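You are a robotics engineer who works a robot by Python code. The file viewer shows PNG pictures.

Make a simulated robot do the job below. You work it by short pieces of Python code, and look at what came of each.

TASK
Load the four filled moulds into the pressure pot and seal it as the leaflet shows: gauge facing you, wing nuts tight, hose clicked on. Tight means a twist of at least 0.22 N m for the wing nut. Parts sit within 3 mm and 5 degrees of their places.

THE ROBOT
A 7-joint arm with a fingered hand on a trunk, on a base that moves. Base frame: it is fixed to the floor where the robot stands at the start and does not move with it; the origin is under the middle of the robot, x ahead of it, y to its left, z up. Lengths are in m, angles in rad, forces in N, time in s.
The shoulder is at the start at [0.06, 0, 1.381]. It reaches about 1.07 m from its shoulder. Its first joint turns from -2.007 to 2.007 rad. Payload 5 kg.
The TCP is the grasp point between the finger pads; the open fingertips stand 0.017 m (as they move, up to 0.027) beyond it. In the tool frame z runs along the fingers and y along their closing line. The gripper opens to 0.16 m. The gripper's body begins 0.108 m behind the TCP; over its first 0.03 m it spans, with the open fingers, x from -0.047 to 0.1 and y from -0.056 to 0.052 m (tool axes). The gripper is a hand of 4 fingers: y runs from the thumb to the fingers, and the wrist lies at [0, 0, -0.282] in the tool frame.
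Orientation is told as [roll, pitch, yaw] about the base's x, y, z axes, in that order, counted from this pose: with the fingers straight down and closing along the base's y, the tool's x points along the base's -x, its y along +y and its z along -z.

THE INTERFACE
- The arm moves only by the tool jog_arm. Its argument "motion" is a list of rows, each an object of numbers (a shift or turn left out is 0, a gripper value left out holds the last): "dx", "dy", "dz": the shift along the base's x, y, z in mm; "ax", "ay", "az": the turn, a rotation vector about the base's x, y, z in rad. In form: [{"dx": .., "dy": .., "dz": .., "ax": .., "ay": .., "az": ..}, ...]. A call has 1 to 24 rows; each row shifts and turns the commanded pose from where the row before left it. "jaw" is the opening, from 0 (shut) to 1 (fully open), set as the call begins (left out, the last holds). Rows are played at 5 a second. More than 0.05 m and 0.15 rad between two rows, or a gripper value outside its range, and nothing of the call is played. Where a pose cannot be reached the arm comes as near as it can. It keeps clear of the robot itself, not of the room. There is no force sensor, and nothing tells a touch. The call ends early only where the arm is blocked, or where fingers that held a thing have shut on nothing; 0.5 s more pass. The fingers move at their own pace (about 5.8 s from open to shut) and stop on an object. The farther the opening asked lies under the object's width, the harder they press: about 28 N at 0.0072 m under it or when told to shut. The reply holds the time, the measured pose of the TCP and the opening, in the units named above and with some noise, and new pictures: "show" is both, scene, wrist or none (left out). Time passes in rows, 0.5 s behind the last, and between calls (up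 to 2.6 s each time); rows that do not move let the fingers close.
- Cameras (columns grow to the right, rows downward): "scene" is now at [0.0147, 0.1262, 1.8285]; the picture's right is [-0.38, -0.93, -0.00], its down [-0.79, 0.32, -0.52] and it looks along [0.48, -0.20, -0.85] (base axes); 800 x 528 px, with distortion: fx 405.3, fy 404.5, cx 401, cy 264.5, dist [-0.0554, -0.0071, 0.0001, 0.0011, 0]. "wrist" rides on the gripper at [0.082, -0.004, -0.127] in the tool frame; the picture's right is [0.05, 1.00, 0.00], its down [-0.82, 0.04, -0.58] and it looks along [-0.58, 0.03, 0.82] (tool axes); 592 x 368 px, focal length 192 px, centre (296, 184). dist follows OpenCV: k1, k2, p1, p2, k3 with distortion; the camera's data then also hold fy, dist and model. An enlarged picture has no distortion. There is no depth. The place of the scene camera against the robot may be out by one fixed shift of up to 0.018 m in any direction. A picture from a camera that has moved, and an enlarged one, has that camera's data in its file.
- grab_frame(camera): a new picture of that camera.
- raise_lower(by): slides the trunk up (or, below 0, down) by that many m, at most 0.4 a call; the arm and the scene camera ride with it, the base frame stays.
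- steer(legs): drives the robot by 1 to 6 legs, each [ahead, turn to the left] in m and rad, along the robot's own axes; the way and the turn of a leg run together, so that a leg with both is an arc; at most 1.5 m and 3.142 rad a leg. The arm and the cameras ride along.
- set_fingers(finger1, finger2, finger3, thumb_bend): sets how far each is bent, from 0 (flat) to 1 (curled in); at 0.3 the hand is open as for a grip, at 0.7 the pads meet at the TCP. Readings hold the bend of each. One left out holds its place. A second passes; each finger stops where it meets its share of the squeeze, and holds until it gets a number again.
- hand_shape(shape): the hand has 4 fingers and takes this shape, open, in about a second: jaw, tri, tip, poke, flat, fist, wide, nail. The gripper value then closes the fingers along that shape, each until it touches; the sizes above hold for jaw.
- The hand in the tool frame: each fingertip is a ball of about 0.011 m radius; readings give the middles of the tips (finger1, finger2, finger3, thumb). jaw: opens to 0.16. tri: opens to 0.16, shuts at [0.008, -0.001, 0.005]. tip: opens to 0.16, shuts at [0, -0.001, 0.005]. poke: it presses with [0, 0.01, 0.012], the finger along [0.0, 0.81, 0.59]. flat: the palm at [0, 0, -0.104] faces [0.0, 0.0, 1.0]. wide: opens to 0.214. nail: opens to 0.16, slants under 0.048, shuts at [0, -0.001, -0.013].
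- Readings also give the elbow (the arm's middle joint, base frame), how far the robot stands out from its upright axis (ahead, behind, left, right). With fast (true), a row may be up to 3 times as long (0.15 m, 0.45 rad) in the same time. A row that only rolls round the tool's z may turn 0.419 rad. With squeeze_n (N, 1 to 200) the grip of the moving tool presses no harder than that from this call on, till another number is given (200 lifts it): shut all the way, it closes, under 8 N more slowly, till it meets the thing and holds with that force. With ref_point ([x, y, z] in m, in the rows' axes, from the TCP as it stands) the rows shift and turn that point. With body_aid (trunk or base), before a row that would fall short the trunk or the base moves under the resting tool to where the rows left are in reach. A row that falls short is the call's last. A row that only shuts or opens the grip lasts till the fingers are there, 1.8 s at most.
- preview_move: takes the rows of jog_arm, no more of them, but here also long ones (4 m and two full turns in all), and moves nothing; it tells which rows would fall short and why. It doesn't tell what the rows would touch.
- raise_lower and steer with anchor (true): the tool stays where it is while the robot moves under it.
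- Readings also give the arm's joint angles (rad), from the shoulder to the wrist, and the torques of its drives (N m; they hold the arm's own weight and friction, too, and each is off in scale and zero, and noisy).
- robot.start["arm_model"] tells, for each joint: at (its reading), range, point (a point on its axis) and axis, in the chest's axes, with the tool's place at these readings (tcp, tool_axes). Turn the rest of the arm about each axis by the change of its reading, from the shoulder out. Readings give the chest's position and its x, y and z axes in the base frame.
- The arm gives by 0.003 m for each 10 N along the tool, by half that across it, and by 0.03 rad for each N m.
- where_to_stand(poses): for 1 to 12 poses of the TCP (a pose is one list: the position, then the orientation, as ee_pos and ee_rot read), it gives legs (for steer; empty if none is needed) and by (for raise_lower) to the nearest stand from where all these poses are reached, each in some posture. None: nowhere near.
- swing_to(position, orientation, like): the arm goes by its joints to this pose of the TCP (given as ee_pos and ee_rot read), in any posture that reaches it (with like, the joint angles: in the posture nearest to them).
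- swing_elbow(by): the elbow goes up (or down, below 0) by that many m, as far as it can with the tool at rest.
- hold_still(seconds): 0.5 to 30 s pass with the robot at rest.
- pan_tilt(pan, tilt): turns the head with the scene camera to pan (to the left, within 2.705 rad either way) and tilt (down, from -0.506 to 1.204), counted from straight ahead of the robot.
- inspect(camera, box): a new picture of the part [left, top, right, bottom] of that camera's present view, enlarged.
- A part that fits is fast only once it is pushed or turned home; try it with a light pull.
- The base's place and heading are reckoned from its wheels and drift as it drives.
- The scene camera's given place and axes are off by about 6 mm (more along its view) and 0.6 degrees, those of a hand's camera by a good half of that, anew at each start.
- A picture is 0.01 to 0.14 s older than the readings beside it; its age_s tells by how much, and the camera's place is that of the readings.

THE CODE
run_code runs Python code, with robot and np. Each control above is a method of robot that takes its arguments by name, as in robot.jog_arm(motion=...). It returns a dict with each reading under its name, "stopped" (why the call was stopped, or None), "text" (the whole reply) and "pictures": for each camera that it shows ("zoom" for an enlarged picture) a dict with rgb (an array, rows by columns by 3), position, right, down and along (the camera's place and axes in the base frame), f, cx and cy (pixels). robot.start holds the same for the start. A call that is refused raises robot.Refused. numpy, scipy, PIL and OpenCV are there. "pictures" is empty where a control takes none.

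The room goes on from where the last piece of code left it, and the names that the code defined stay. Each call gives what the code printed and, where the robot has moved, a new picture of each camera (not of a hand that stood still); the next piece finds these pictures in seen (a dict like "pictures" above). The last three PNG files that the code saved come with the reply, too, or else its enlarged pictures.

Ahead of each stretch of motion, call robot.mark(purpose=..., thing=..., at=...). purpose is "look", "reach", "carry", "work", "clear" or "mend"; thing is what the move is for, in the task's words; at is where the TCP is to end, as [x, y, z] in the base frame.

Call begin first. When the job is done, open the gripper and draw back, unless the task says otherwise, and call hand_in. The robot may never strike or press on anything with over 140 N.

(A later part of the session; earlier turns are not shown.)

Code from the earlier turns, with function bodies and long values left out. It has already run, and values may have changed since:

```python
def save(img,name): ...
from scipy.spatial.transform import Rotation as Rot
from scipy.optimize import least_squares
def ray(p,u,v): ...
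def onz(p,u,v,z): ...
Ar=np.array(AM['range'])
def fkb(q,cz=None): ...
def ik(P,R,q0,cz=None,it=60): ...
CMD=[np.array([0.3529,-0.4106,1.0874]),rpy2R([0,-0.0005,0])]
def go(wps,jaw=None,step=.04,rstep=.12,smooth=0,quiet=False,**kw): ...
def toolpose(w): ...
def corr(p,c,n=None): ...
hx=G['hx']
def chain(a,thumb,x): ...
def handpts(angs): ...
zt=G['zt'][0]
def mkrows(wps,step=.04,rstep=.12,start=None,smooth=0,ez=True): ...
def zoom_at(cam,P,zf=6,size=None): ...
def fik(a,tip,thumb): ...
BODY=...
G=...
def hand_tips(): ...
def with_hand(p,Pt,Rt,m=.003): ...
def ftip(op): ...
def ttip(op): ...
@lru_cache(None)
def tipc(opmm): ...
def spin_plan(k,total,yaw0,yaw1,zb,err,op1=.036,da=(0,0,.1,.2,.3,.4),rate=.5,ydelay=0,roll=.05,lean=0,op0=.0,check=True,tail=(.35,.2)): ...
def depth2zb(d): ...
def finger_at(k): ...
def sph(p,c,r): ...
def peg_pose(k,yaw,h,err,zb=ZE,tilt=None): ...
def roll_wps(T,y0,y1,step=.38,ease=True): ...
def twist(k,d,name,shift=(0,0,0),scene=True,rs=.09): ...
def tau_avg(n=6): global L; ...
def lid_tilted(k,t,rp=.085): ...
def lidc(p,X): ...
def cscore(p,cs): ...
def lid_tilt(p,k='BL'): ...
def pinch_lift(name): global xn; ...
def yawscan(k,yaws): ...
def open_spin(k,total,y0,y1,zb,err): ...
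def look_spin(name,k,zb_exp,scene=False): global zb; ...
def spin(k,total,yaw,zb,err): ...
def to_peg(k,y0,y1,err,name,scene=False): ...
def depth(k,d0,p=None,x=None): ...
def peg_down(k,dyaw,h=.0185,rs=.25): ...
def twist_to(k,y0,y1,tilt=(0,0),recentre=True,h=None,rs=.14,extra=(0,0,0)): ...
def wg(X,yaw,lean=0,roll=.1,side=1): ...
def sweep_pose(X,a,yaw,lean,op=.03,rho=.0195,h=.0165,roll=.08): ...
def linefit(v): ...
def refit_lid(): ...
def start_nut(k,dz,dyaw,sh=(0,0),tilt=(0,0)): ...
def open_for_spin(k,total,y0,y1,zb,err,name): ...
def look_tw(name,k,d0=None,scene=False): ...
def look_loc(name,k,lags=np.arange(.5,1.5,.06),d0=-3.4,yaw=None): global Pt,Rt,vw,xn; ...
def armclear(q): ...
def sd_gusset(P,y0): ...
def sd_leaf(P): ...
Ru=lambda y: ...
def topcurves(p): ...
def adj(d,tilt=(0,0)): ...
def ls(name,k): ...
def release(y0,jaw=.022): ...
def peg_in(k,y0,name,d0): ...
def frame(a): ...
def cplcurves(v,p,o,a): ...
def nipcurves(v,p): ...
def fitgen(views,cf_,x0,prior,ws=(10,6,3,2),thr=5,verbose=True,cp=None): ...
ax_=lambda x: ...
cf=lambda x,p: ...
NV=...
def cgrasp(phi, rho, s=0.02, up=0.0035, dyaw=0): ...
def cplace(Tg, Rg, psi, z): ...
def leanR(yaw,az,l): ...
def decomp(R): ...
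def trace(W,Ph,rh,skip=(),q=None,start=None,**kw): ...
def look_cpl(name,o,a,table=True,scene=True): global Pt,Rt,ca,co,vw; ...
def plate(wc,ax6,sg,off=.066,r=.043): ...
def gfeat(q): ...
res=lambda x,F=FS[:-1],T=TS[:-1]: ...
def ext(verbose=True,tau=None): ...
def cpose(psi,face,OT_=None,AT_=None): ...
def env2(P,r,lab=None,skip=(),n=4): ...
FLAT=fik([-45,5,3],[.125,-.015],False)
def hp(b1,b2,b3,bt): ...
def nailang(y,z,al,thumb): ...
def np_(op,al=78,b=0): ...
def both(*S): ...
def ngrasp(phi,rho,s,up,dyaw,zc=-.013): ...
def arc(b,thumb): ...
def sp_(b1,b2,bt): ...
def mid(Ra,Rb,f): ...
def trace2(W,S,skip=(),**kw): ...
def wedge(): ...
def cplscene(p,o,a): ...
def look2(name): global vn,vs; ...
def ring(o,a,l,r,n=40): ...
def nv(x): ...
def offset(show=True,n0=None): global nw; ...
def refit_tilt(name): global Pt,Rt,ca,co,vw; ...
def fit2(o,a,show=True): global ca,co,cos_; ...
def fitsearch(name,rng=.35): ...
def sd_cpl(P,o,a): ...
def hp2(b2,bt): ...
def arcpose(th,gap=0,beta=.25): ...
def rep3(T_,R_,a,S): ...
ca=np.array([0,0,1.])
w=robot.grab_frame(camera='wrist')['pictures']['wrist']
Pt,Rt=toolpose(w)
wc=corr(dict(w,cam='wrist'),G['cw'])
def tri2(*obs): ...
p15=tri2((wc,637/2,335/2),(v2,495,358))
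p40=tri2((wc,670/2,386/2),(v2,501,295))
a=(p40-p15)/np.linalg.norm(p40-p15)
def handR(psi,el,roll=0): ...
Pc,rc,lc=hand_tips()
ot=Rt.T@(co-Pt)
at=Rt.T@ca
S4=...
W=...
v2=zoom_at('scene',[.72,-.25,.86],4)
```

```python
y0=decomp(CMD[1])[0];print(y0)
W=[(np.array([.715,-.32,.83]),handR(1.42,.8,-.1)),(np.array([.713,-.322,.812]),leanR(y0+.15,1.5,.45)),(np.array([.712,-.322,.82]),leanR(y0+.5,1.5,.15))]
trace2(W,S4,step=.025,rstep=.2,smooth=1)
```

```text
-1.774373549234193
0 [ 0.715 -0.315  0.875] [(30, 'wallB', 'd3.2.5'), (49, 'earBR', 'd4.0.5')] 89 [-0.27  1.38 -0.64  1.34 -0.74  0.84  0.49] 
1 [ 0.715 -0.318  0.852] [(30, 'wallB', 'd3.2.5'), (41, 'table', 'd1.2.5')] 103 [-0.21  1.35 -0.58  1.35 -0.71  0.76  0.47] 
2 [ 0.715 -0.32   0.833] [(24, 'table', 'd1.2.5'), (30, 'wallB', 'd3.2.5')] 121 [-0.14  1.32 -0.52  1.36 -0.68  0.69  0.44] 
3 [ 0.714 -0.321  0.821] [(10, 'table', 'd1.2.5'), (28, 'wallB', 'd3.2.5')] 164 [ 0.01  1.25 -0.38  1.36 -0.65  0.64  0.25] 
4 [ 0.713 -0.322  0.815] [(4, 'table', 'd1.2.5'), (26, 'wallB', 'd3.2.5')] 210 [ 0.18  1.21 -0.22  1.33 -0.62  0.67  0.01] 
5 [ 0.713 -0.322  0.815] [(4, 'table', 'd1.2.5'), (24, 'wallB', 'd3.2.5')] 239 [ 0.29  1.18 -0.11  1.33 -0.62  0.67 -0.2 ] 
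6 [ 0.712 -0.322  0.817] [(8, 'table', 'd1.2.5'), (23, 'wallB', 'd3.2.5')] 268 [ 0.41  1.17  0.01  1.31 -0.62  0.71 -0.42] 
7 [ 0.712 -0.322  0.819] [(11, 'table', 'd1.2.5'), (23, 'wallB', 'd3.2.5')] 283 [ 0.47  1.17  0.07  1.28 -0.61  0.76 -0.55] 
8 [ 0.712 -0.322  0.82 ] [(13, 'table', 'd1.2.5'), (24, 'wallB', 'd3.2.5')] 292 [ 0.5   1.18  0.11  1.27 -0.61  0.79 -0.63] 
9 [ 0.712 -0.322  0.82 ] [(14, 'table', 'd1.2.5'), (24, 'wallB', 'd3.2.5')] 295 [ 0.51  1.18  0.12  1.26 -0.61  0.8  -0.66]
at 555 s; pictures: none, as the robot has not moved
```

```python
W[1]=(np.array([.711,-.322,.819]),W[1][1]);W[2]=(np.array([.708,-.322,.824]),W[2][1])
robot.mark(purpose='mend',thing='hose coupling',at=W[-1][0].tolist())
go(W,step=.016,rstep=.09,smooth=1);ext()
v2=zoom_at('scene',[.72,-.28,.83],4);save(v2['rgb'],'c.png')
```

```text
t 559.0 stop None pos [0.7087, -0.3232, 0.8241] rot [-0.061, -0.14, -1.27] w 0.0894 | cmd [ 0.708 -0.322  0.824] [-0.0542 -0.1399 -1.2706]
  q [0.513, 1.166, 0.115, 1.276, -0.604, 0.798, -0.668] tau [0.31, -32.69, 5.03, -8.08, 0.32, -0.29, 0.16] elbow [0.4479, -0.1781, 1.3787] chest 1.26
  tips [[0.0301, 0.0723, 0.0068], [-0.0003, 0.0314, 0.0068], [-0.0305, 0.1234, -0.013], [0.0003, -0.0274, 0.0042]] [0.39, 0.59, 0.02, 0.63]
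force on tool [-0.4 -0.1  0.1] dtau [ 0.53  0.1   0.74 -0.59  0.17 -0.05 -0.09] resid [ 0.73  0.19  0.55 -0.43  0.14  0.04 -0.09]
at 559 s; pictures: scene, wrist, c.png
```

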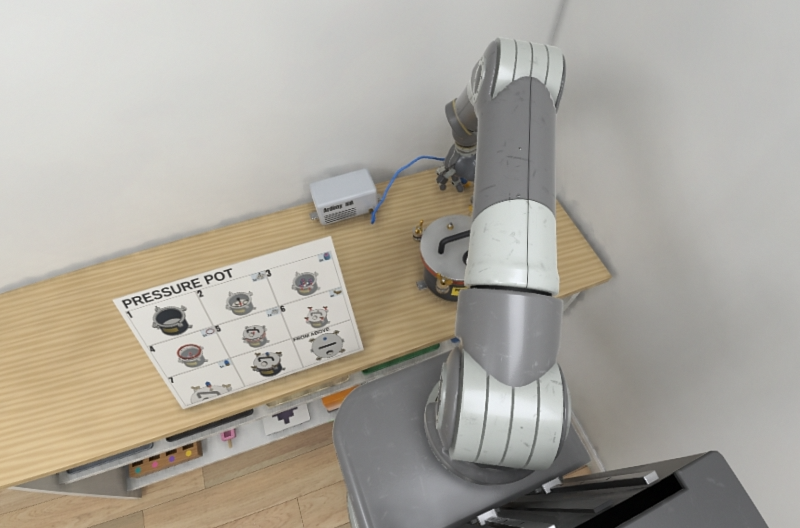

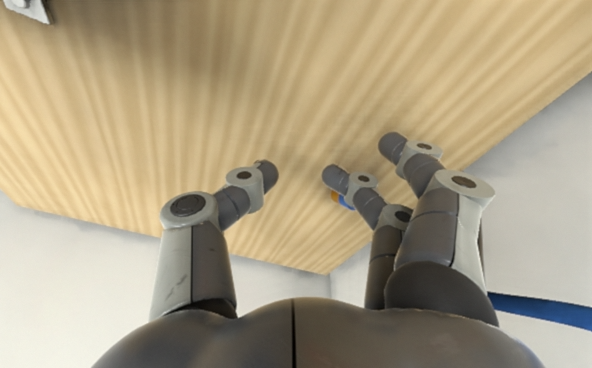

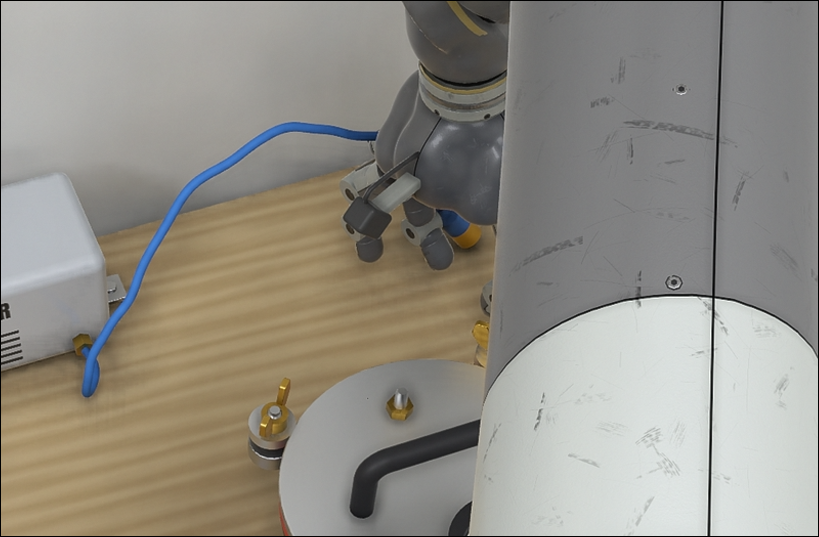

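```python
W=[(np.array([.718,-.335,.828]),leanR(-.7,1.5,.12)),(np.array([.728,-.345,.83]),leanR(-.15,1.5,.1))]
trace2(W,S4,step=.025,rstep=.3)
```

```text
0 [ 0.708 -0.322  0.824] [(18, 'table', 'd1.2.5'), (28, 'wallB', 'd3.2.5')] 296 [ 0.51  1.17  0.12  1.28 -0.6   0.79 -0.66] 
1 [ 0.713 -0.328  0.826] [(19, 'table', 'd1.2.5'), (31, 'wallB', 'd3.2.5')] 307 [ 0.56  1.18  0.18  1.24 -0.67  0.83 -0.95] 
2 [ 0.718 -0.335  0.828] [(21, 'table', 'd1.2.5'), (39, 'earBR', 'cam')] 316 [ 0.61  1.21  0.25  1.2  -0.74  0.88 -1.26] 
3 [ 0.723 -0.34   0.829] [(22, 'table', 'd1.2.5'), (46, 'earBR', 'cam')] 323 [ 0.64  1.23  0.3   1.16 -0.79  0.92 -1.54] 
4 [ 0.726 -0.343  0.83 ] [(23, 'table', 'd1.2.5'), (50, 'earBR', 'cam')] 326 [ 0.66  1.24  0.33  1.14 -0.82  0.95 -1.7 ] 
5 [ 0.727 -0.344  0.83 ] [(24, 'table', 'd1.2.5'), (54, 'earBR', 'cam')] 328 [ 0.67  1.25  0.35  1.12 -0.84  0.96 -1.8 ] 
6 [ 0.728 -0.345  0.83 ] [(25, 'table', 'd1.2.5'), (56, 'earBR', 'cam')] 328 [ 0.67  1.25  0.35  1.12 -0.84  0.97 -1.83]
at 559 s; pictures: none, as the robot has not moved
```

```python
W=[(np.array([.714,-.328,.826]),leanR(-.15,1.5,.1))]
robot.mark(purpose='mend',thing='hose coupling',at=W[-1][0].tolist())
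go(W,rstep=.125);ext()
v2=zoom_at('scene',[.72,-.28,.83],4);save(v2['rgb'],'c.png')
```

```text
t 561.7 stop None pos [0.7139, -0.3296, 0.8266] rot [-0.102, -0.01, -0.152] w 0.0894 | cmd [ 0.714 -0.328  0.826] [-0.0997 -0.0079 -0.1496]
  q [0.663, 1.211, 0.333, 1.225, -0.834, 0.895, -1.759] tau [-0.42, -32.47, 8.72, -7.11, 0.14, -0.19, 0.27] elbow [0.4227, -0.2185, 1.3618] chest 1.26
  tips [[0.0301, 0.0723, 0.0068], [-0.0003, 0.0314, 0.0068], [-0.0305, 0.1234, -0.013], [0.0003, -0.0274, 0.0042]] [0.39, 0.59, 0.02, 0.63]
force on tool [ 0.  -0.   0.6] dtau [-0.2   0.5   0.26  0.18 -0.12  0.04  0.02] resid [-0.19  0.1   0.31  0.   -0.13  0.03  0.02]
at 562 s; pictures: scene, wrist, c.png
```

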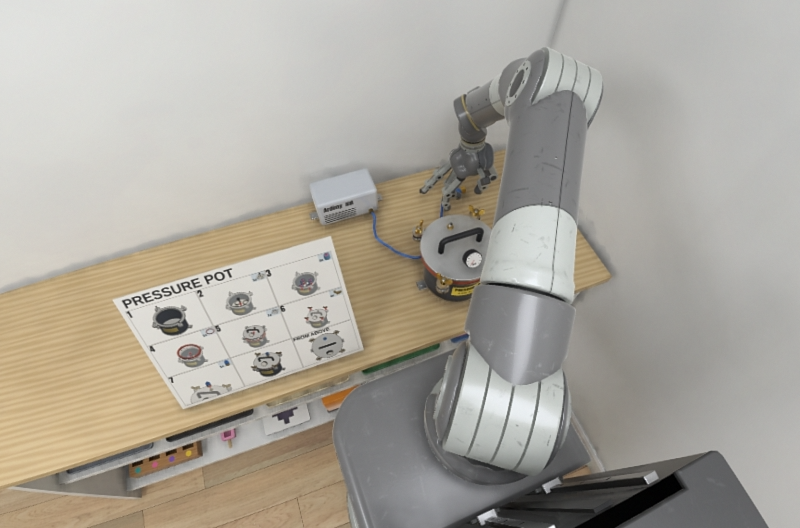

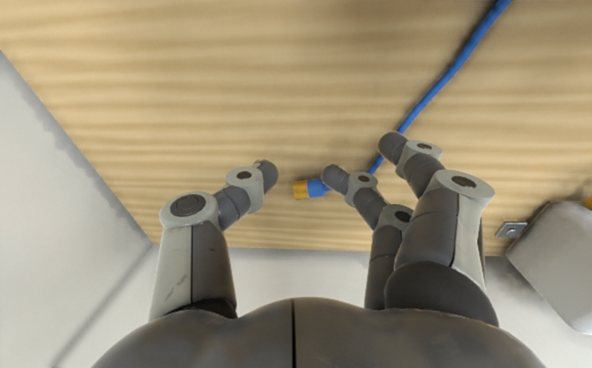

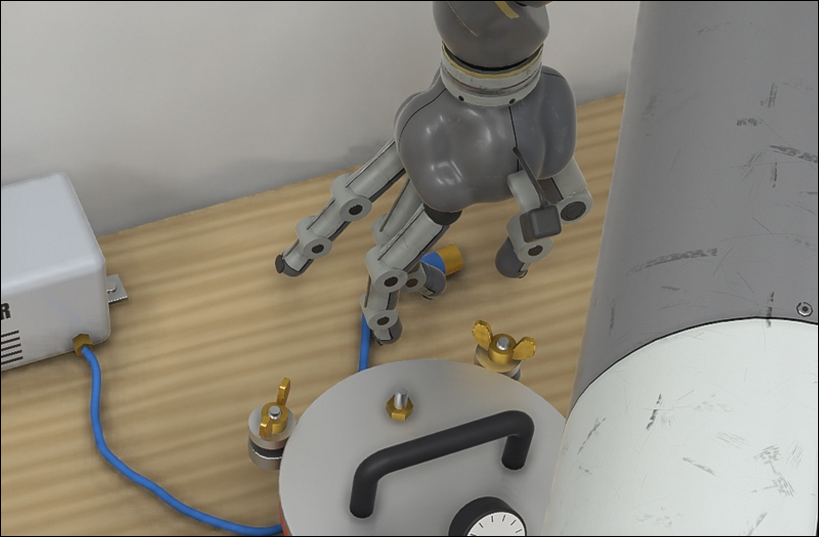

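```python
w=robot.grab_frame(camera='wrist')['pictures']['wrist'];wc=corr(dict(w,cam='wrist'),G['cw'])
a_=onz(wc,294,190,.789);b_=onz(wc,322,186.5,.789);print(a_,b_)
look_cpl('t5',a_,(b_-a_)/np.linalg.norm(b_-a_))
HP2=np.array([onz(wc,u,v,zt+.003) for u,v in((372,168),(400,130),(420,107),(450,75),(480,35),(503,5))]+[onz(v2,u,v,zt+.003) for u,v in((278,530),(240,529),(190,513),(150,485),(110,460),(97,430))]);print(HP2.round(3))
```

```text
[ 0.7534 -0.3397  0.789 ] [ 0.7495 -0.3091  0.789 ]
fit [ 0.7546 -0.3381  0.7891  0.0016  0.0119] n [80] inl 67 sd [0.0002 0.0001 0.0003 0.0076 0.0062]
err [-0.0005 -0.0011  0.0001] face [ 0.7546 -0.3381  0.7891] axis [-0.1361  0.9907 -0.0016] | in tool: axis [ 0.2832  0.9538 -0.1001] phi 2.802 s 0.0140 centre at pinch [-0.0377  0.0144  0.0361]
[[ 0.732 -0.259  0.783]
 [ 0.694 -0.24   0.783]
 [ 0.676 -0.228  0.783]
 [ 0.655 -0.213  0.783]
 [ 0.632 -0.202  0.783]
 [ 0.618 -0.195  0.783]
 [ 0.588 -0.126  0.783]
 [ 0.598 -0.103  0.783]
 [ 0.622 -0.077  0.783]
 [ 0.653 -0.06   0.783]
 [ 0.682 -0.042  0.783]
 [ 0.709 -0.042  0.783]]
at 562 s; pictures: a.png
```

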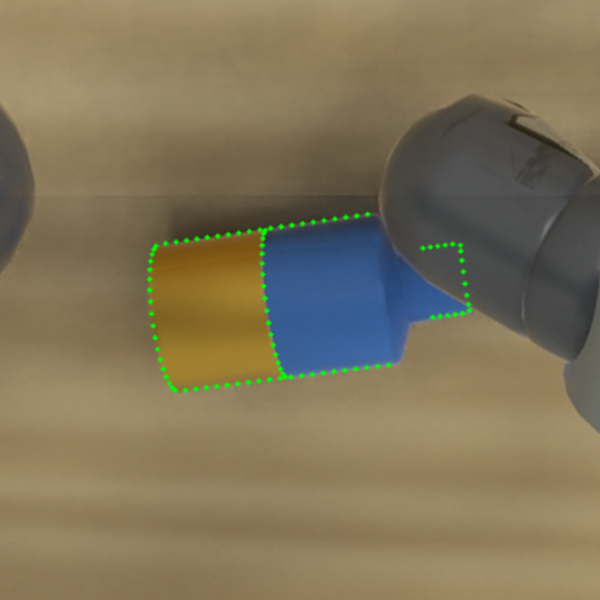

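```python
CO=np.r_[co[:2],.789];CA=np.r_[ca[:2],0]/np.linalg.norm(ca[:2]);CY=np.arctan2(CA[1],CA[0])
S0=np_(.034)
Tg,Rg=ngrasp(.25,.07,.022,.005,0);print(Tg,env2(S0[0]@Rg.T+Tg,S0[1],S0[2],('table',),3),((S0[0]@Rg.T+Tg)[[17,35,53,71],2]-zt).round(4));print(Ar.T)
def ik3(P,R,q0,q3):
    def f(q):
        p,r,_,_=fkb(q,None);return np.r_[(P-p)*10,Rot.from_matrix(R@r.T).as_rotvec(),.1*(q[2]-q3)]
    s=least_squares(f,q0);return s.x,np.abs(s.fun).max()
for q3 in(.3,.1,-.1,-.3,-.5,-.7):
    q_,e=ik3(Tg,Rg,[.4,1.2,q3,1.2,-.8,.8,-2.9],q3);print(q_.round(2),round(e,4),fkb(q_)[2][3:].round(3).tolist())
```

```text
[ 0.7511 -0.3197  0.7814] [(35, 'wallB', 'b20'), (73, 'earBR', 'd3.1.3'), (73, 'pot', 'd3.2.5')] [0.0321 0.0147 0.0173 0.0126]
[[-1.9548 -0.3142 -2.5656  0.0349 -2.8623 -2.8623 -3.002 ]
 [ 1.9548  2.7053  2.5656  2.5656  2.8623  2.8623  3.002 ]]
[ 0.52  1.36  0.3   1.03 -1.03  0.96 -3.46] 0.0 [[0.46, -0.183, 1.302], [0.572, -0.217, 1.24], [0.761, -0.248, 1.054], [0.758, -0.266, 0.986]]
[ 0.42  1.34  0.1   1.03 -0.75  0.89 -3.55] 0.0 [[0.474, -0.154, 1.309], [0.583, -0.193, 1.246], [0.761, -0.248, 1.054], [0.758, -0.266, 0.986]]
[ 0.32  1.34 -0.1   1.03 -0.46  0.84 -3.67] 0.0 [[0.485, -0.124, 1.309], [0.592, -0.169, 1.246], [0.761, -0.248, 1.054], [0.758, -0.266, 0.986]]
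[ 0.22  1.36 -0.3   1.03 -0.16  0.83 -3.82] 0.0 [[0.495, -0.094, 1.302], [0.6, -0.144, 1.24], [0.761, -0.248, 1.054], [0.758, -0.266, 0.986]]
[ 0.12  1.41 -0.5   1.03  0.13  0.86 -3.98] 0.0 [[0.502, -0.064, 1.29], [0.606, -0.119, 1.23], [0.761, -0.248, 1.054], [0.758, -0.266, 0.986]]
[ 0.03  1.47 -0.7   1.03  0.4   0.92 -4.13] 0.0 [[0.507, -0.036, 1.271], [0.61, -0.096, 1.214], [0.761, -0.248, 1.054], [0.758, -0.266, 0.986]]
at 562 s; pictures: none, as the robot has not moved
```

```python
print('wall/table edge',np.array([onz(wc,u,v,zt) for u,v in((165,244),(250,247.5),(300,249.5),(360,252),(495,257))]).round(3).tolist(),np.array([onz(v2,u,v,zt) for u,v in((120,231),(220,205),(330,176),(600,104))]).round(3).tolist())
S5=both(np_(.018),np_(.018,b=.15))
for phi in (.15,.25,.35):
  a=np.array([np.cos(phi),0,-np.sin(phi)]);o=np.array([0,-.001,-.013])+.003*np.array([np.sin(phi),0,np.cos(phi)])-a*.022
  for psi in (-.7,-.8,-.9,-1.0,-1.1):
    T_,R_=cpose(psi,[NV[0],NV[1],.921],o,a)
    q_=np.array([0.51,1.17,0.12,1.28,-0.6,0.79,-0.66]);_,Ps,Rs=mkrows([(T_,R_)],start=(np.array([.708,-.322,.9]),leanR(-1.27,1.5,.15)))
    for P_,Q_ in zip(Ps,Rs): q_,e=ik(P_,Q_,q_)
    print(phi,psi,env2(S5[0]@R_.T+T_,S5[1],S5[2],('nipple',),3),q_.round(2),round(e,3),fkb(q_)[2][5:].round(3).tolist())
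```

```text
wall/table edge [[0.864, -0.565, 0.78], [0.869, -0.421, 0.78], [0.871, -0.344, 0.78], [0.874, -0.258, 0.78], [0.878, -0.085, 0.78]] [[0.877, -0.12, 0.78], [0.874, -0.199, 0.78], [0.87, -0.289, 0.78], [0.862, -0.519, 0.78]]
0.15 -0.7 [(0, 'nutBR', 'd4.0.4'), (15, 'pot', 'd4.2.5'), (17, 'nutBL', 'd2.1.5')] [ 1.95  2.71 -2.57  2.57 -2.86  2.86 -3.  ] 2.813 [[-0.119, -0.174, 1.29], [-0.072, -0.224, 1.273]]
0.15 -0.8 [(1, 'nutBR', 'd4.0.3'), (14, 'handle', 'd4.1.4'), (15, 'pot', 'd4.2.5')] [ 1.95  2.71 -2.57  2.57 -2.86  2.86 -2.97] 2.81 [[-0.119, -0.174, 1.29], [-0.072, -0.224, 1.273]]
0.15 -0.9 [(2, 'nutBR', 'd4.0.3'), (10, 'handle', 'd4.1.3'), (15, 'pot', 'd4.2.5')] [ 1.95  2.71 -2.57  2.57 -2.86  2.86 -2.84] 2.802 [[-0.119, -0.174, 1.29], [-0.072, -0.224, 1.273]]
0.15 -1.0 [(3, 'nutBR', 'd4.0.2'), (5, 'handle', 'd4.1.3'), (15, 'pot', 'd4.2.5')] [ 1.95  2.71 -2.57  2.57 -2.86  2.86 -2.7 ] 2.783 [[-0.119, -0.174, 1.29], [-0.072, -0.224, 1.273]]
0.15 -1.1 [(0, 'handle', 'd4.1.2'), (5, 'nutBR', 'd4.0.1'), (15, 'pot', 'd4.2.5')] [ 1.95  2.71 -2.57  2.57 -2.86  2.86 -2.56] 2.754 [[-0.119, -0.174, 1.29], [-0.072, -0.224, 1.273]]
0.25 -0.7 [(5, 'nutBR', 'd4.0.4'), (15, 'pot', 'd4.2.5'), (17, 'nutBL', 'd2.1.5')] [ 1.95  2.71 -2.57  2.57 -2.86  2.86 -3.  ] 2.716 [[-0.119, -0.174, 1.29], [-0.072, -0.224, 1.273]]
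0.25 -0.8 [(7, 'nutBR', 'd4.0.3'), (14, 'handle', 'd4.1.4'), (15, 'pot', 'd4.2.5')] [ 1.95  2.71 -2.57  2.57 -2.86  2.86 -2.96] 2.713 [[-0.119, -0.174, 1.29], [-0.072, -0.224, 1.273]]
0.25 -0.9 [(8, 'nutBR', 'd4.0.3'), (10, 'handle', 'd4.1.3'), (15, 'pot', 'd4.2.5')] [ 1.95  2.71 -2.57  2.57 -2.86  2.86 -2.83] 2.705 [[-0.119, -0.174, 1.29], [-0.072, -0.224, 1.273]]
0.25 -1.0 [(5, 'handle', 'd4.1.3'), (10, 'nutBR', 'd4.0.2'), (15, 'pot', 'd4.2.5')] [ 1.95  2.71 -2.57  2.57 -2.86  2.86 -2.69] 2.687 [[-0.119, -0.174, 1.29], [-0.072, -0.224, 1.273]]
0.25 -1.1 [(0, 'handle', 'd4.1.2'), (12, 'nutBR', 'd4.0.1'), (15, 'pot', 'd4.2.5')] [ 0.81  1.54  0.4   0.8  -0.95  2.7  -2.16] 0.0 [[0.685, -0.423, 1.01], [0.654, -0.363, 0.992]]
0.35 -0.7 [(10, 'nutBR', 'd4.0.4'), (15, 'pot', 'd4.2.5'), (17, 'nutBL', 'd2.1.5')] [ 1.95  2.71 -2.57  2.57 -2.86  2.86 -3.  ] 2.619 [[-0.119, -0.174, 1.29], [-0.072, -0.224, 1.273]]
0.35 -0.8 [(12, 'nutBR', 'd4.0.4'), (14, 'handle', 'd4.1.4'), (15, 'pot', 'd4.2.5')] [ 1.95  2.71 -2.57  2.57 -2.86  2.86 -2.93] 2.616 [[-0.119, -0.174, 1.29], [-0.072, -0.224, 1.273]]
0.35 -0.9 [(10, 'handle', 'd4.1.3'), (14, 'nutBR', 'd4.0.3'), (15, 'pot', 'd4.2.5')] [ 0.69  1.51  0.31  0.77 -1.1   2.76 -2.36] 0.0 [[0.724, -0.388, 1.035], [0.683, -0.337, 1.011]]
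0.35 -1.0 [(5, 'handle', 'd4.1.3'), (15, 'pot', 'd4.2.5'), (16, 'nutBR', 'd4.0.2')] [ 0.76  1.48  0.36  0.84 -0.92  2.58 -2.13] 0.0 [[0.703, -0.403, 1.035], [0.668, -0.348, 1.011]]
0.35 -1.1 [(-1, 'handle', 'd4.1.2'), (15, 'pot', 'd4.2.5'), (18, 'nutBR', 'd4.0.2')] [ 0.82  1.46  0.4   0.92 -0.77  2.42 -1.96] 0.0 [[0.681, -0.416, 1.035], [0.652, -0.358, 1.011]]
at 562 s; pictures: none, as the robot has not moved
```

```python
PHI,RHO,SG=.26,.07,.0215
Tg,Rg=ngrasp(PHI,RHO,SG,.005,0);yg,azg,lg=decomp(Rg);yg-=2*np.pi;print(yg,azg,lg)
Sall=both(np_(.034),hp(0,.3,0,.3),hp(.39,.5,0,.5))
W=[(np.array([.712,-.328,.835]),leanR(-.8,1.45,.1)),(np.array([.712,-.328,.84]),leanR(-2.2,1.45,.1)),(np.array([.73,-.322,.838]),leanR(-3.4,1.45,.18)),(Tg+[0,.002,.04],leanR(yg,azg,lg))]
trace2(W,Sall,step=.04,rstep=.35)
```

```text
-4.5667055825672485 1.4502215926707356 0.2690521329287602
0 [ 0.714 -0.328  0.826] [(19, 'table', 'd2.2.5'), (35, 'earBR', 'cam')] 320 [ 0.66  1.21  0.34  1.22 -0.83  0.9  -1.76] 
1 [ 0.713 -0.328  0.83 ] [(24, 'table', 'd2.2.5'), (33, 'nutBR', 'b22')] 319 [ 0.64  1.2   0.29  1.23 -0.76  0.89 -1.47] 
2 [ 0.712 -0.328  0.835] [(29, 'table', 'd1.2.5'), (34, 'nutBR', 'cam')] 318 [ 0.61  1.18  0.24  1.23 -0.69  0.88 -1.18] 
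3 [ 0.712 -0.328  0.836] [(24, 'wallB', 'd3.2.5'), (32, 'table', 'd1.2.5')] 316 [ 0.57  1.17  0.18  1.23 -0.61  0.87 -0.87] 
4 [ 0.712 -0.328  0.837] [(22, 'wallB', 'd3.2.5'), (35, 'table', 'd1.2.5')] 313 [ 0.54  1.16  0.11  1.24 -0.52  0.85 -0.56] 
5 [ 0.712 -0.328  0.839] [(21, 'wallB', 'd1.2.5'), (39, 'table', 'd1.2.5')] 310 [ 0.5   1.16  0.05  1.24 -0.43  0.84 -0.26] 
6 [ 0.712 -0.328  0.84 ] [(30, 'wallB', 'd1.2.5'), (37, 'table', 'd4.2.5')] 306 [ 0.46  1.15 -0.02  1.24 -0.34  0.84  0.03] 
7 [ 0.716 -0.326  0.839] [(33, 'table', 'd4.2.5'), (44, 'wallB', 'd1.2.5')] 297 [ 0.4   1.16 -0.09  1.24 -0.25  0.82  0.31] 
8 [ 0.721 -0.325  0.839] [(29, 'table', 'd4.2.5'), (51, 'wallB', 'b24')] 286 [ 0.34  1.17 -0.17  1.24 -0.17  0.81  0.58] 
9 [ 0.726 -0.324  0.838] [(26, 'table', 'd4.2.5'), (39, 'wallB', 'b24')] 274 [ 0.28  1.18 -0.25  1.22 -0.09  0.82  0.85] 
10 [ 0.73  -0.322  0.838] [(24, 'table', 'd4.2.5'), (34, 'wallB', 'b24')] 262 [ 0.23  1.21 -0.33  1.2  -0.02  0.84  1.12] 
11 [ 0.735 -0.321  0.834] [(19, 'table', 'd4.2.5'), (38, 'wallB', 'b24')] 249 [ 0.17  1.23 -0.41  1.19  0.07  0.83  1.38] 
12 [ 0.741 -0.32   0.83 ] [(17, 'table', 'd4.2.5'), (48, 'wallB', 'cam')] 233 [ 0.12  1.27 -0.48  1.17  0.15  0.84  1.65] 
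13 [ 0.746 -0.319  0.826] [(16, 'table', 'd4.2.5'), (32, 'wallB', 'd4.2.5')] 217 [ 0.07  1.31 -0.57  1.15  0.22  0.86  1.92] 
14 [ 0.749 -0.319  0.823] [(17, 'table', 'd4.2.5'), (23, 'wallB', 'd4.2.5')] 207 [ 0.05  1.34 -0.61  1.13  0.26  0.89  2.06] 
15 [ 0.751 -0.318  0.822] [(17, 'table', 'd4.2.5'), (19, 'wallB', 'd4.2.5')] 201 [ 0.03  1.36 -0.64  1.11  0.28  0.9   2.15] 
16 [ 0.751 -0.318  0.821] [(17, 'table', 'd4.2.5'), (18, 'wallB', 'd4.2.5')] 199 [ 0.03  1.36 -0.65  1.11  0.29  0.91  2.19]
at 562 s; pictures: none, as the robot has not moved
```

```python
robot.mark(purpose='mend',thing='hose coupling',at=Tg.tolist())
L=robot.hand_shape(shape='nail');print(L['clock'],L['fingertips'],L['gripper_width'])
go(W,jaw=.032/.16,step=.04,rstep=.148,squeeze_n=200)
look_cpl('n1',CO,CA)
```

```text
562.6 [[0.0302, 0.1201, -0.0108], [-0.0003, 0.0872, 0.0075], [-0.0297, 0.125, -0.0151], [0.0004, -0.0896, 0.0071]] 0.1594
t 570.2 stop None pos [0.75, -0.3185, 0.8204] rot [0.07, 0.256, 1.725] w 0.0321 | cmd [ 0.7512 -0.3183  0.8215] [0.0724 0.2593 1.7259]
  q [0.038, 1.353, -0.628, 1.115, 0.278, 0.892, 2.19] tau [-0.29, -33.03, -8.74, -5.53, -0.05, -0.5, 0.19] elbow [0.5034, -0.0385, 1.3142] chest 1.2603
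  tips [[0.0295, 0.1249, -0.0148], [0.0004, 0.0261, -0.0123], [-0.0299, 0.1241, -0.014], [-0.0006, -0.0283, -0.0135]] [0.01, 0.67, 0.01, 0.52]
fit [ 0.7549 -0.3374  0.7894 -0.0046  0.007 ] n [119] inl 106 sd [0.     0.     0.0002 0.0019 0.0014]
err [ 0.0007 -0.0013 -0.0002] face [ 0.7549 -0.3374  0.7894] axis [-0.143   0.9897  0.0046] | in tool: axis [-0.9659  0.0046 -0.2589] phi 0.262 s 0.0169 centre at pinch [-0.007  -0.0025  0.0309]
at 570 s; pictures: scene, wrist, a.png
```

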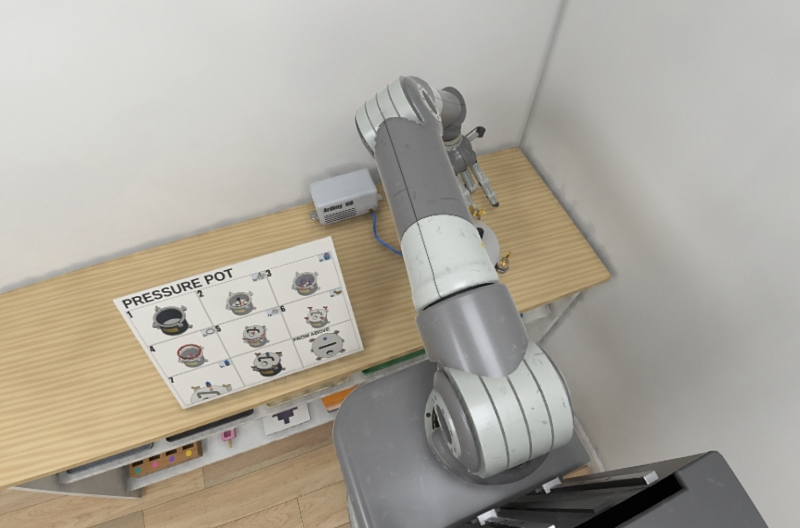

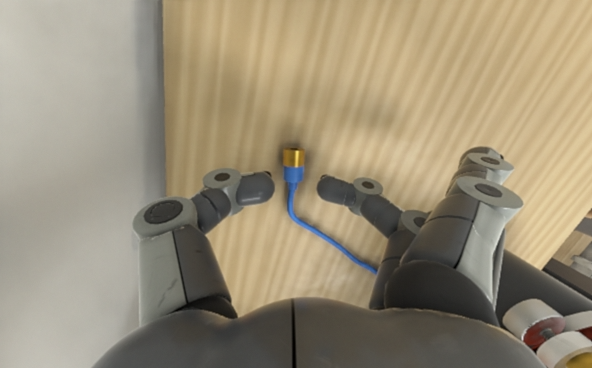

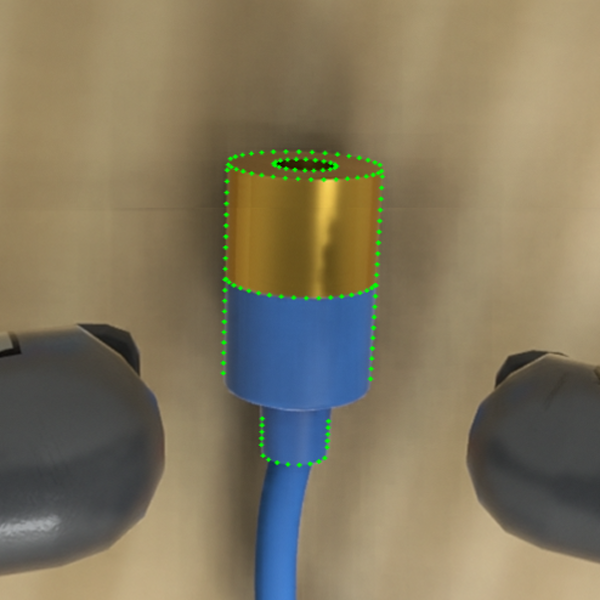

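```python
w=robot.grab_frame(camera='wrist')['pictures']['wrist'];wc=corr(dict(w,cam='wrist'),G['cw']);P_,R_=toolpose(w);print(hx)
def tpt(u,v,x):
    o,d=ray(wc,u,v);o=R_.T@(o-P_);d=R_.T@d;return o+d*(x-o[0])/d[0]
print('thumb',tpt(163,213,hx[2]),tpt(222,177,hx[3]),'f2',tpt(418,222,hx[0]),tpt(367,186,hx[1]))
print(chain(nailang(-.0283,-.0135,78,True),True,0).round(4),chain(nailang(.0261,-.0123,78,False),False,0).round(4))
```

```text
[0.0408 0.0399 0.0129 0.0103]
thumb [ 0.0129 -0.0713 -0.0572] [ 0.0103 -0.0533 -0.0176] f2 [ 0.0408  0.0381 -0.0855] [ 0.0399  0.0275 -0.0642]
[[ 0.     -0.0383 -0.1001]
 [ 0.     -0.0704 -0.0548]
 [ 0.     -0.0488 -0.0179]
 [ 0.     -0.0283 -0.0135]] [[ 0.      0.037  -0.1063]
 [ 0.      0.0678 -0.0554]
 [ 0.      0.0512 -0.0176]
 [ 0.      0.0261 -0.0123]]
at 570 s; pictures: none, as the robot has not moved
```

```python
CO=np.r_[co[:2],.7894];CA=np.r_[ca[:2],0]/np.linalg.norm(ca[:2]);CY=np.arctan2(CA[1],CA[0])
PHI,RHO,SG=.27,.07,.022
Tg,Rg=ngrasp(PHI,RHO,SG,.0055,0);Tg=Tg+Rg@[0,.0005,0]
robot.mark(purpose='reach',thing='hose coupling',at=Tg.tolist())
go([(Tg+[0,0,.006],Rg,.01),(Tg,Rg,.003)]);ext()
look_cpl('n2',co,ca);wedge();print(((np.array(L['fingertips'])@Rt.T+Pt)[:,2]-zt).round(4))
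```

```text
t 571.7 stop None pos [0.7519, -0.3179, 0.7821] rot [0.072, 0.264, 1.731] w 0.0321 | cmd [ 0.7509 -0.3193  0.7824] [0.0726 0.2693 1.7336]
  q [0.051, 1.438, -0.627, 1.045, 0.293, 0.871, 2.224] tau [-0.25, -33.01, -8.17, -4.37, -0.04, -0.46, 0.2] elbow [0.5057, -0.0432, 1.2794] chest 1.2603
  tips [[0.0295, 0.1249, -0.0148], [0.0004, 0.0261, -0.0123], [-0.0299, 0.1241, -0.014], [-0.0006, -0.0283, -0.0135]] [0.01, 0.67, 0.01, 0.52]
force on tool [0.4 0.2 0.9] dtau [-0.03  0.27  0.54  1.26 -0.06 -0.06 -0.04] resid [-0.29 -0.47  0.44  0.83 -0.03 -0.12 -0.04]
fit [ 0.7539 -0.3354  0.7872  0.0755  0.0182] n [61] inl 29 sd [0.0001 0.0001 0.0003 0.0072 0.0018]
err [ 0.0017 -0.0008 -0.0007] face [ 0.7539 -0.3354  0.7872] axis [-0.1605  0.9845 -0.0708] | in tool: axis [-0.981   0.0162 -0.1934] phi 0.195 s 0.0147 centre at pinch [ 0.0018  0.0015 -0.004 ]
t 571.7 f2 [ 26.1 -12.3] th [-28.3 -13.5] dist 25.8 31.1 wedge -17.2 F [0.4 0.2 0.9]
[0.0321 0.0152 0.0157 0.0123]
at 572 s; pictures: scene, wrist, a.png
```

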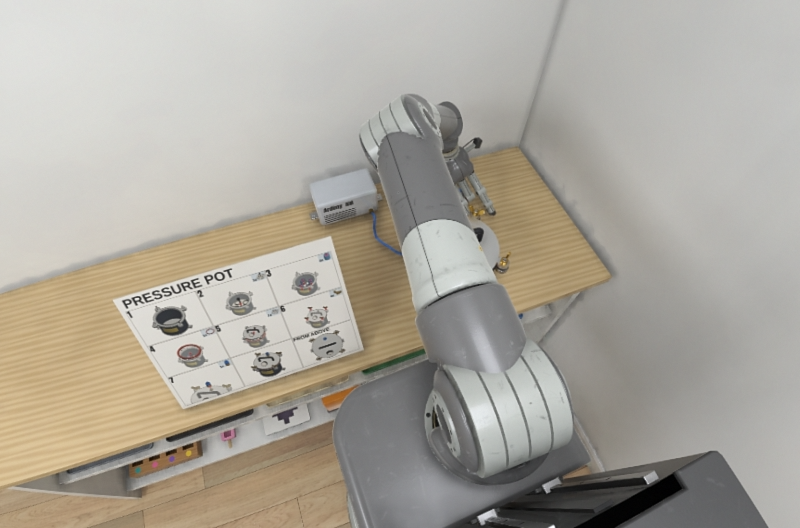

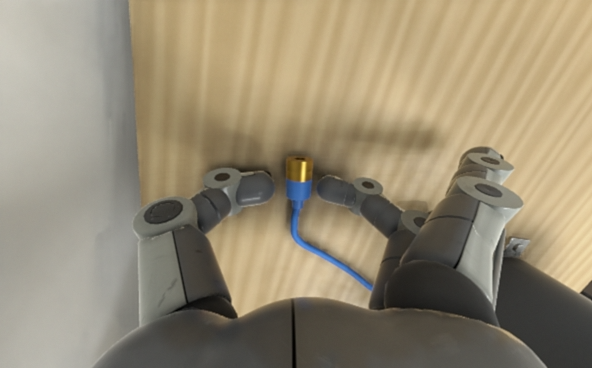

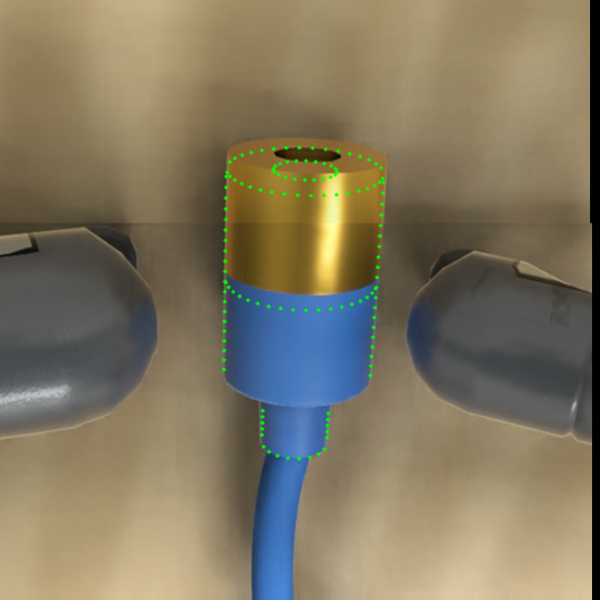

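```python
def inpinch():
    ot=Rt.T@(co-Pt);at=Rt.T@ca;m=(np.array(L['fingertips'][1])+L['fingertips'][3])/2;s_=(m-ot)@at;print('s %.4f'%s_,'axis minus pinch centre',ot+at*s_-m)
look_cpl('n2',np.array([.7542,-.3376,.7885]),CA);wedge();inpinch()
```

```text
fit [ 0.7543 -0.3378  0.789  -0.0025 -0.0001] n [115] inl 97 sd [0.     0.     0.0001 0.0016 0.0013]
err [ 0.0017 -0.0008 -0.0007] face [ 0.7543 -0.3378  0.789 ] axis [-0.1429  0.9897  0.0025] | in tool: axis [-0.964   0.0031 -0.2658] phi 0.269 s 0.0164 centre at pinch [ 0.0032  0.0014 -0.0066]
t 571.7 f2 [ 26.1 -12.3] th [-28.3 -13.5] dist 25.2 30.2 wedge -10.7 F [0.4 0.2 0.9]
s 0.0213 axis minus pinch centre [-0.0014  0.0025  0.005 ]
at 572 s; pictures: a.png
```

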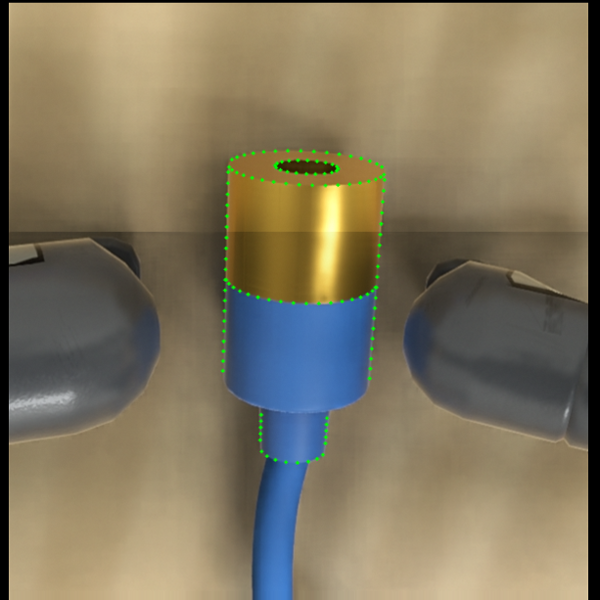

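```python
T1=CMD[0]+CMD[1]@[0,.0012,0]+CA*.0008+[0,0,-.0019]
go([(T1,None)],quiet=True);f=ext();look_cpl('n3',co,ca);inpinch()
go([(T1,None)],jaw=0.,squeeze_n=8,quiet=True);print(L['gripper_width'],L['bend']);look_cpl('n4',co,ca);wedge();inpinch()
```

```text
force on tool [ 1.  -0.2  3.4] dtau [ 0.08  2.36  1.99  1.55 -0.06  0.28 -0.06] resid [-0.08 -0.29  0.96  0.23 -0.16 -0.07 -0.06]
fit [ 0.7547 -0.3377  0.7883 -0.0031 -0.0022] n [114] inl 97 sd [0.     0.     0.0001 0.0016 0.0013]
err [ 0.0022 -0.0007 -0.    ] face [ 0.7547 -0.3377  0.7883] axis [-0.1407  0.99    0.0055] | in tool: axis [-0.9639  0.0034 -0.2663] phi 0.270 s 0.0172 centre at pinch [ 0.0034  0.0002 -0.0072]
s 0.0220 axis minus pinch centre [-0.0012  0.0013  0.0044]
0.0139 [0.17, 0.72, 0.09, 0.56]
fit [ 0.7579 -0.3365  0.7895  0.0065  0.0184] n [95] inl 86 sd [0.     0.     0.0001 0.0015 0.0014]
err [0.0021 0.     0.0007] face [ 0.7579 -0.3365  0.7895] axis [-0.1589  0.9873 -0.001 ] | in tool: axis [-0.9656  0.0177 -0.2596] phi 0.263 s 0.0174 centre at pinch [ 0.0034 -0.0026 -0.0078]
t 574.0 f2 [ 16.3 -11.6] th [-20.5 -14.3] dist 19.0 18.8 wedge -12.5 F [-3.1  1.8  7. ]
s 0.0222 axis minus pinch centre [-0.0011 -0.0004  0.0039]
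at 574 s; pictures: scene, wrist, a.png
```

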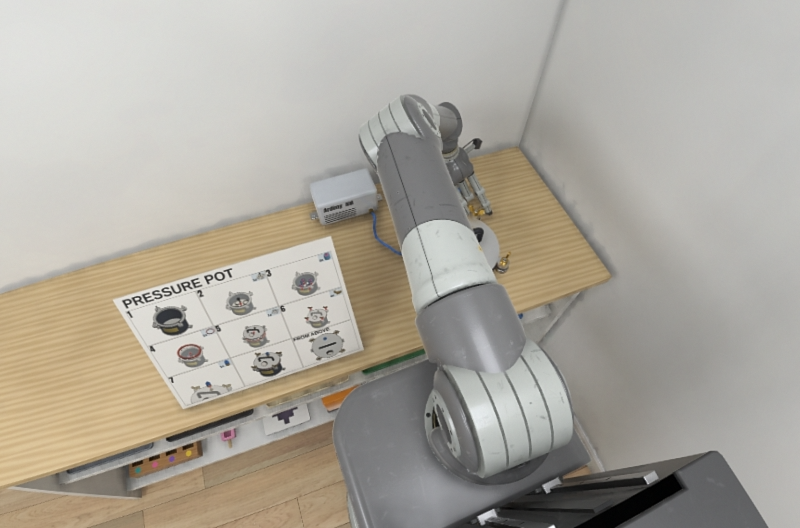

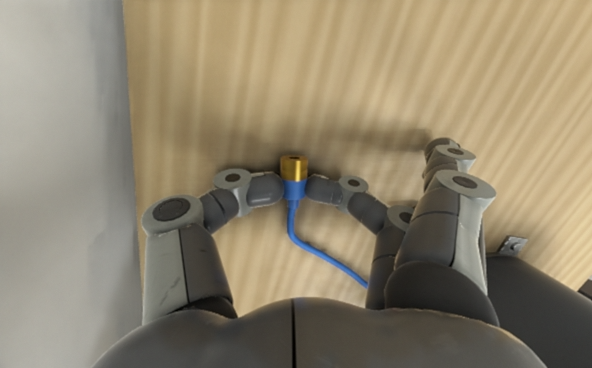

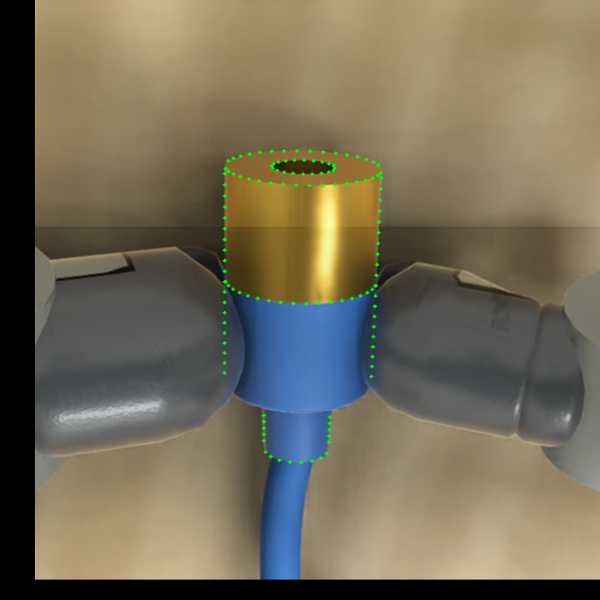

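```python
robot.mark(purpose='carry',thing='hose coupling',at=[.56,-.195,.965])
go([(CMD[0]+[0,0,.032],None)],step=.008,quiet=True);print(L['gripper_width'],L['bend']);look_cpl('n5',None,ca);wedge();inpinch()
```

```text
0.0144 [0.18, 0.72, 0.17, 0.56]
fit [ 0.7567 -0.3389  0.8196 -0.0178  0.0049] n [103] inl 79 sd [0.     0.     0.0001 0.0016 0.0013]
err [ 0.001  -0.0024 -0.0002] face [ 0.7567 -0.3389  0.8196] axis [-0.1633  0.9865  0.0131] | in tool: axis [-0.9608  0.0237 -0.2764] phi 0.280 s 0.0171 centre at pinch [ 0.0034 -0.0026 -0.007 ]
t 575.5 f2 [ 16.6 -11. ] th [-21.9 -13.9] dist 19.3 20.3 wedge -12.6 F [ 0.7  0.8 -0.1]
s 0.0218 axis minus pinch centre [-0.0012  0.0002  0.0042]
at 576 s; pictures: scene, wrist, a.png
```

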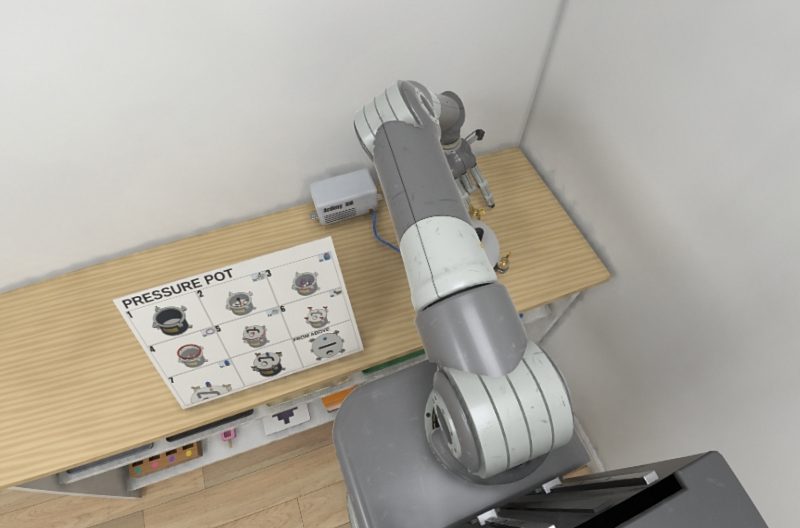

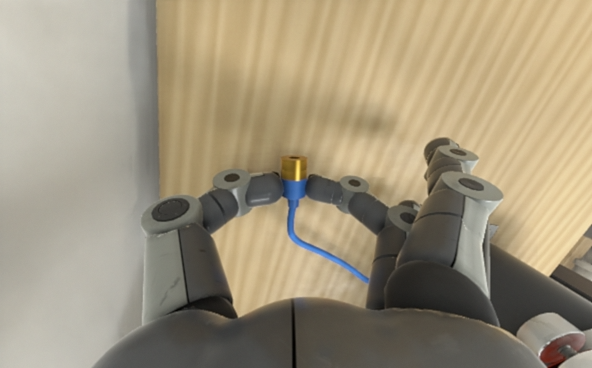

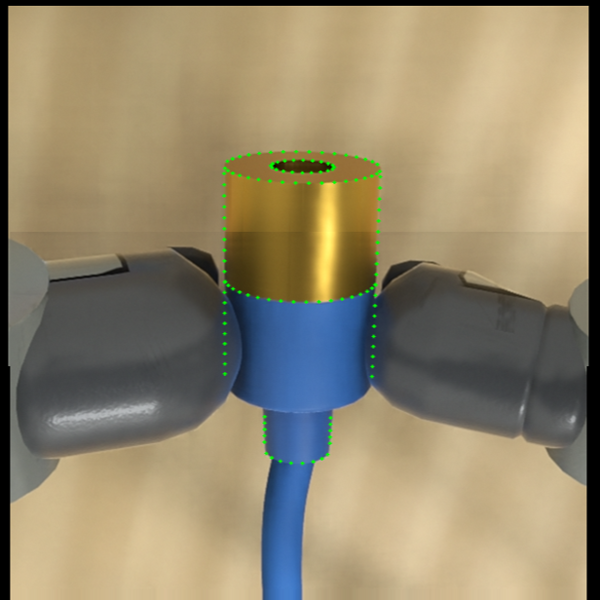

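```python
OT=Rt.T@(co-Pt);AT=Rt.T@ca
def nail_now():
    T=L['fingertips'];A=[fik(FLAT,T[0][1:],False),nailang(T[1][1],T[1][2],78,False),fik(FLAT,T[2][1:],False),nailang(T[3][1]-.002,T[3][2],80,True)]
    P,r,lab=handpts(A);P[66:72]+=np.linspace(0,.002,6)[:,None]*[0,1,0];return np.vstack([P,BODY[:,:3]]),np.r_[r,BODY[:,3]],lab+['b%d'%i for i in range(len(BODY))]
hand_tips0=hand_tips
def hand_tips(): 
    if L['shape']!='nail': return hand_tips0()
    P,r,l=nail_now();return P[:90],r[:90],l[:90]
S5=nail_now()
for psi in(.65,.7,.75,.8,.85,.9):
    T2,R2=cpose(psi,[NV[0],NV[1],.921]);q_,e=ik(T2,R2,[-0.48,1.22,-0.68,1.48,-0.66,1.56,0.28]);print(psi,env2(S5[0]@R2.T+T2,S5[1],S5[2],('nipple',),5),armclear(q_))
PSI=.78;Th,Rh=cpose(PSI,[NV[0],NV[1],.948]);y1,az1,l1=decomp(Rh);y0=decomp(CMD[1])[0];y1+=2*np.pi;print(y0,y1,l1,Th)
W=[(np.array([.745,-.305,.85]),leanR(y0+.3,1.5,.28)),(np.array([.72,-.26,.91]),leanR(y0+1.,1.5,.35)),(np.array([.685,-.215,.965]),leanR(y0+1.65,1.35,.55)),(np.array([.64,-.19,.99]),leanR(y0+2.05,1.12,.85)),(np.array([.585,-.19,.99]),leanR(y1,.88,1.18)),(Th,Rh)]
trace2(W,S5,step=.04,rstep=.3)
```

```text
0.65 [(5, 'nutBL', 'd4.0.4'), (15, 'pot', 'd4.2.5'), (18, 'handle', 'd4.1.5'), (22, 'nutBR', 'd2.1.5'), (23, 'earBL', 'd4.1.2')] 57
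0.7 [(6, 'nutBL', 'd4.0.4'), (15, 'pot', 'd4.2.5'), (17, 'handle', 'd4.1.5'), (24, 'nutBR', 'd2.1.5'), (25, 'earBL', 'd4.1.1')] 52
0.75 [(7, 'nutBL', 'd4.0.4'), (15, 'handle', 'd4.1.4'), (15, 'pot', 'd4.2.5'), (26, 'earBL', 'd4.1.1'), (26, 'nutBR', 'd2.1.5')] 48
0.8 [(8, 'nutBL', 'd4.0.3'), (13, 'handle', 'd4.1.4'), (15, 'pot', 'd4.2.5'), (27, 'earBL', 'b12'), (28, 'nutBR', 'd2.1.5')] 44
0.85 [(8, 'nutBL', 'd4.0.3'), (11, 'handle', 'd4.1.4'), (15, 'pot', 'd4.2.5'), (26, 'earBL', 'b12'), (30, 'nutBR', 'd2.1.5')] 39
0.9 [(9, 'handle', 'd4.1.3'), (9, 'nutBL', 'd4.0.3'), (15, 'pot', 'd4.2.5'), (26, 'earBL', 'b12'), (32, 'nutBR', 'd2.1.5')] 34
1.7238042469110715 3.8969072967596823 1.2907831212646066 [ 0.561  -0.1961  0.9665]
0 [ 0.75  -0.319  0.813] [(21, 'table', 'd3.2.5'), (38, 'wallB', 'b20')] 195 [ 0.03  1.37 -0.64  1.11  0.28  0.88  2.2 ] 
1 [ 0.747 -0.312  0.831] [(41, 'wallB', 'b20'), (44, 'table', 'd3.2.5')] 206 [ 0.02  1.31 -0.61  1.17  0.24  0.86  2.07] 
2 [ 0.745 -0.305  0.85 ] [(45, 'wallB', 'b20'), (57, 'earBR', 'd3.2.1')] 218 [ 0.02  1.26 -0.58  1.22  0.2   0.85  1.95] 
3 [ 0.737 -0.29   0.87 ] [(52, 'wallB', 'b20'), (59, 'earBR', 'd3.1.4')] 222 [-0.02  1.19 -0.56  1.3   0.12  0.82  1.78] 
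4 [ 0.728 -0.275  0.89 ] [(50, 'wallB', 'b24'), (65, 'earBR', 'd3.1.5')] 225 [-0.05  1.12 -0.54  1.38  0.04  0.79  1.63] 
5 [ 0.72 -0.26  0.91] [(50, 'wallB', 'b24'), (78, 'nutBR', 'd3.1.2')] 226 [-0.08  1.05 -0.52  1.46 -0.04  0.77  1.48] 
6 [ 0.708 -0.245  0.928] [(52, 'wallB', 'b24'), (91, 'nutBR', 'd3.1.4')] 218 [-0.14  1.02 -0.53  1.49 -0.16  0.82  1.36] 
7 [ 0.697 -0.23   0.947] [(60, 'wallB', 'b24'), (88, 'pot', 'd4.1.5')] 208 [-0.2   0.99 -0.54  1.53 -0.28  0.86  1.24] 
8 [ 0.685 -0.215  0.965] [(72, 'nutBL', 'd4.1.1'), (75, 'wallB', 'b24')] 195 [-0.27  0.95 -0.55  1.58 -0.39  0.89  1.12] 
9 [ 0.663 -0.202  0.978] [(51, 'nutBL', 'd4.1.3'), (62, 'pot', 'd4.1.5')] 177 [-0.33  0.99 -0.56  1.54 -0.53  1.1   0.94] 
10 [ 0.64 -0.19  0.99] [(43, 'nutBL', 'd4.1.5'), (62, 'pot', 'd4.1.5')] 152 [-0.39  1.03 -0.57  1.53 -0.67  1.27  0.76] 
11 [ 0.612 -0.19   0.99 ] [(42, 'nutBL', 'd4.1.5'), (57, 'wallB', 'b20')] 131 [-0.39  1.13 -0.57  1.45 -0.75  1.51  0.58] 
12 [ 0.585 -0.19   0.99 ] [(43, 'handle', 'd4.1.5'), (50, 'nutBL', 'd4.1.2')] 102 [-0.39  1.23 -0.59  1.38 -0.85  1.72  0.4 ] 
13 [ 0.572 -0.193  0.977] [(28, 'handle', 'd4.1.5'), (38, 'nipple', 'd4.2.5')] 86 [-0.37  1.3  -0.58  1.34 -0.87  1.8   0.33] 
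14 [ 0.564 -0.195  0.969] [(18, 'handle', 'd4.1.5'), (30, 'nipple', 'd4.2.5')] 77 [-0.36  1.34 -0.58  1.31 -0.88  1.85  0.29] 
15 [ 0.561 -0.196  0.966] [(15, 'handle', 'd4.1.5'), (28, 'nipple', 'd4.2.5')] 73 [-0.35  1.35 -0.58  1.3  -0.89  1.87  0.27]
at 576 s; pictures: none, as the robot has not moved
```

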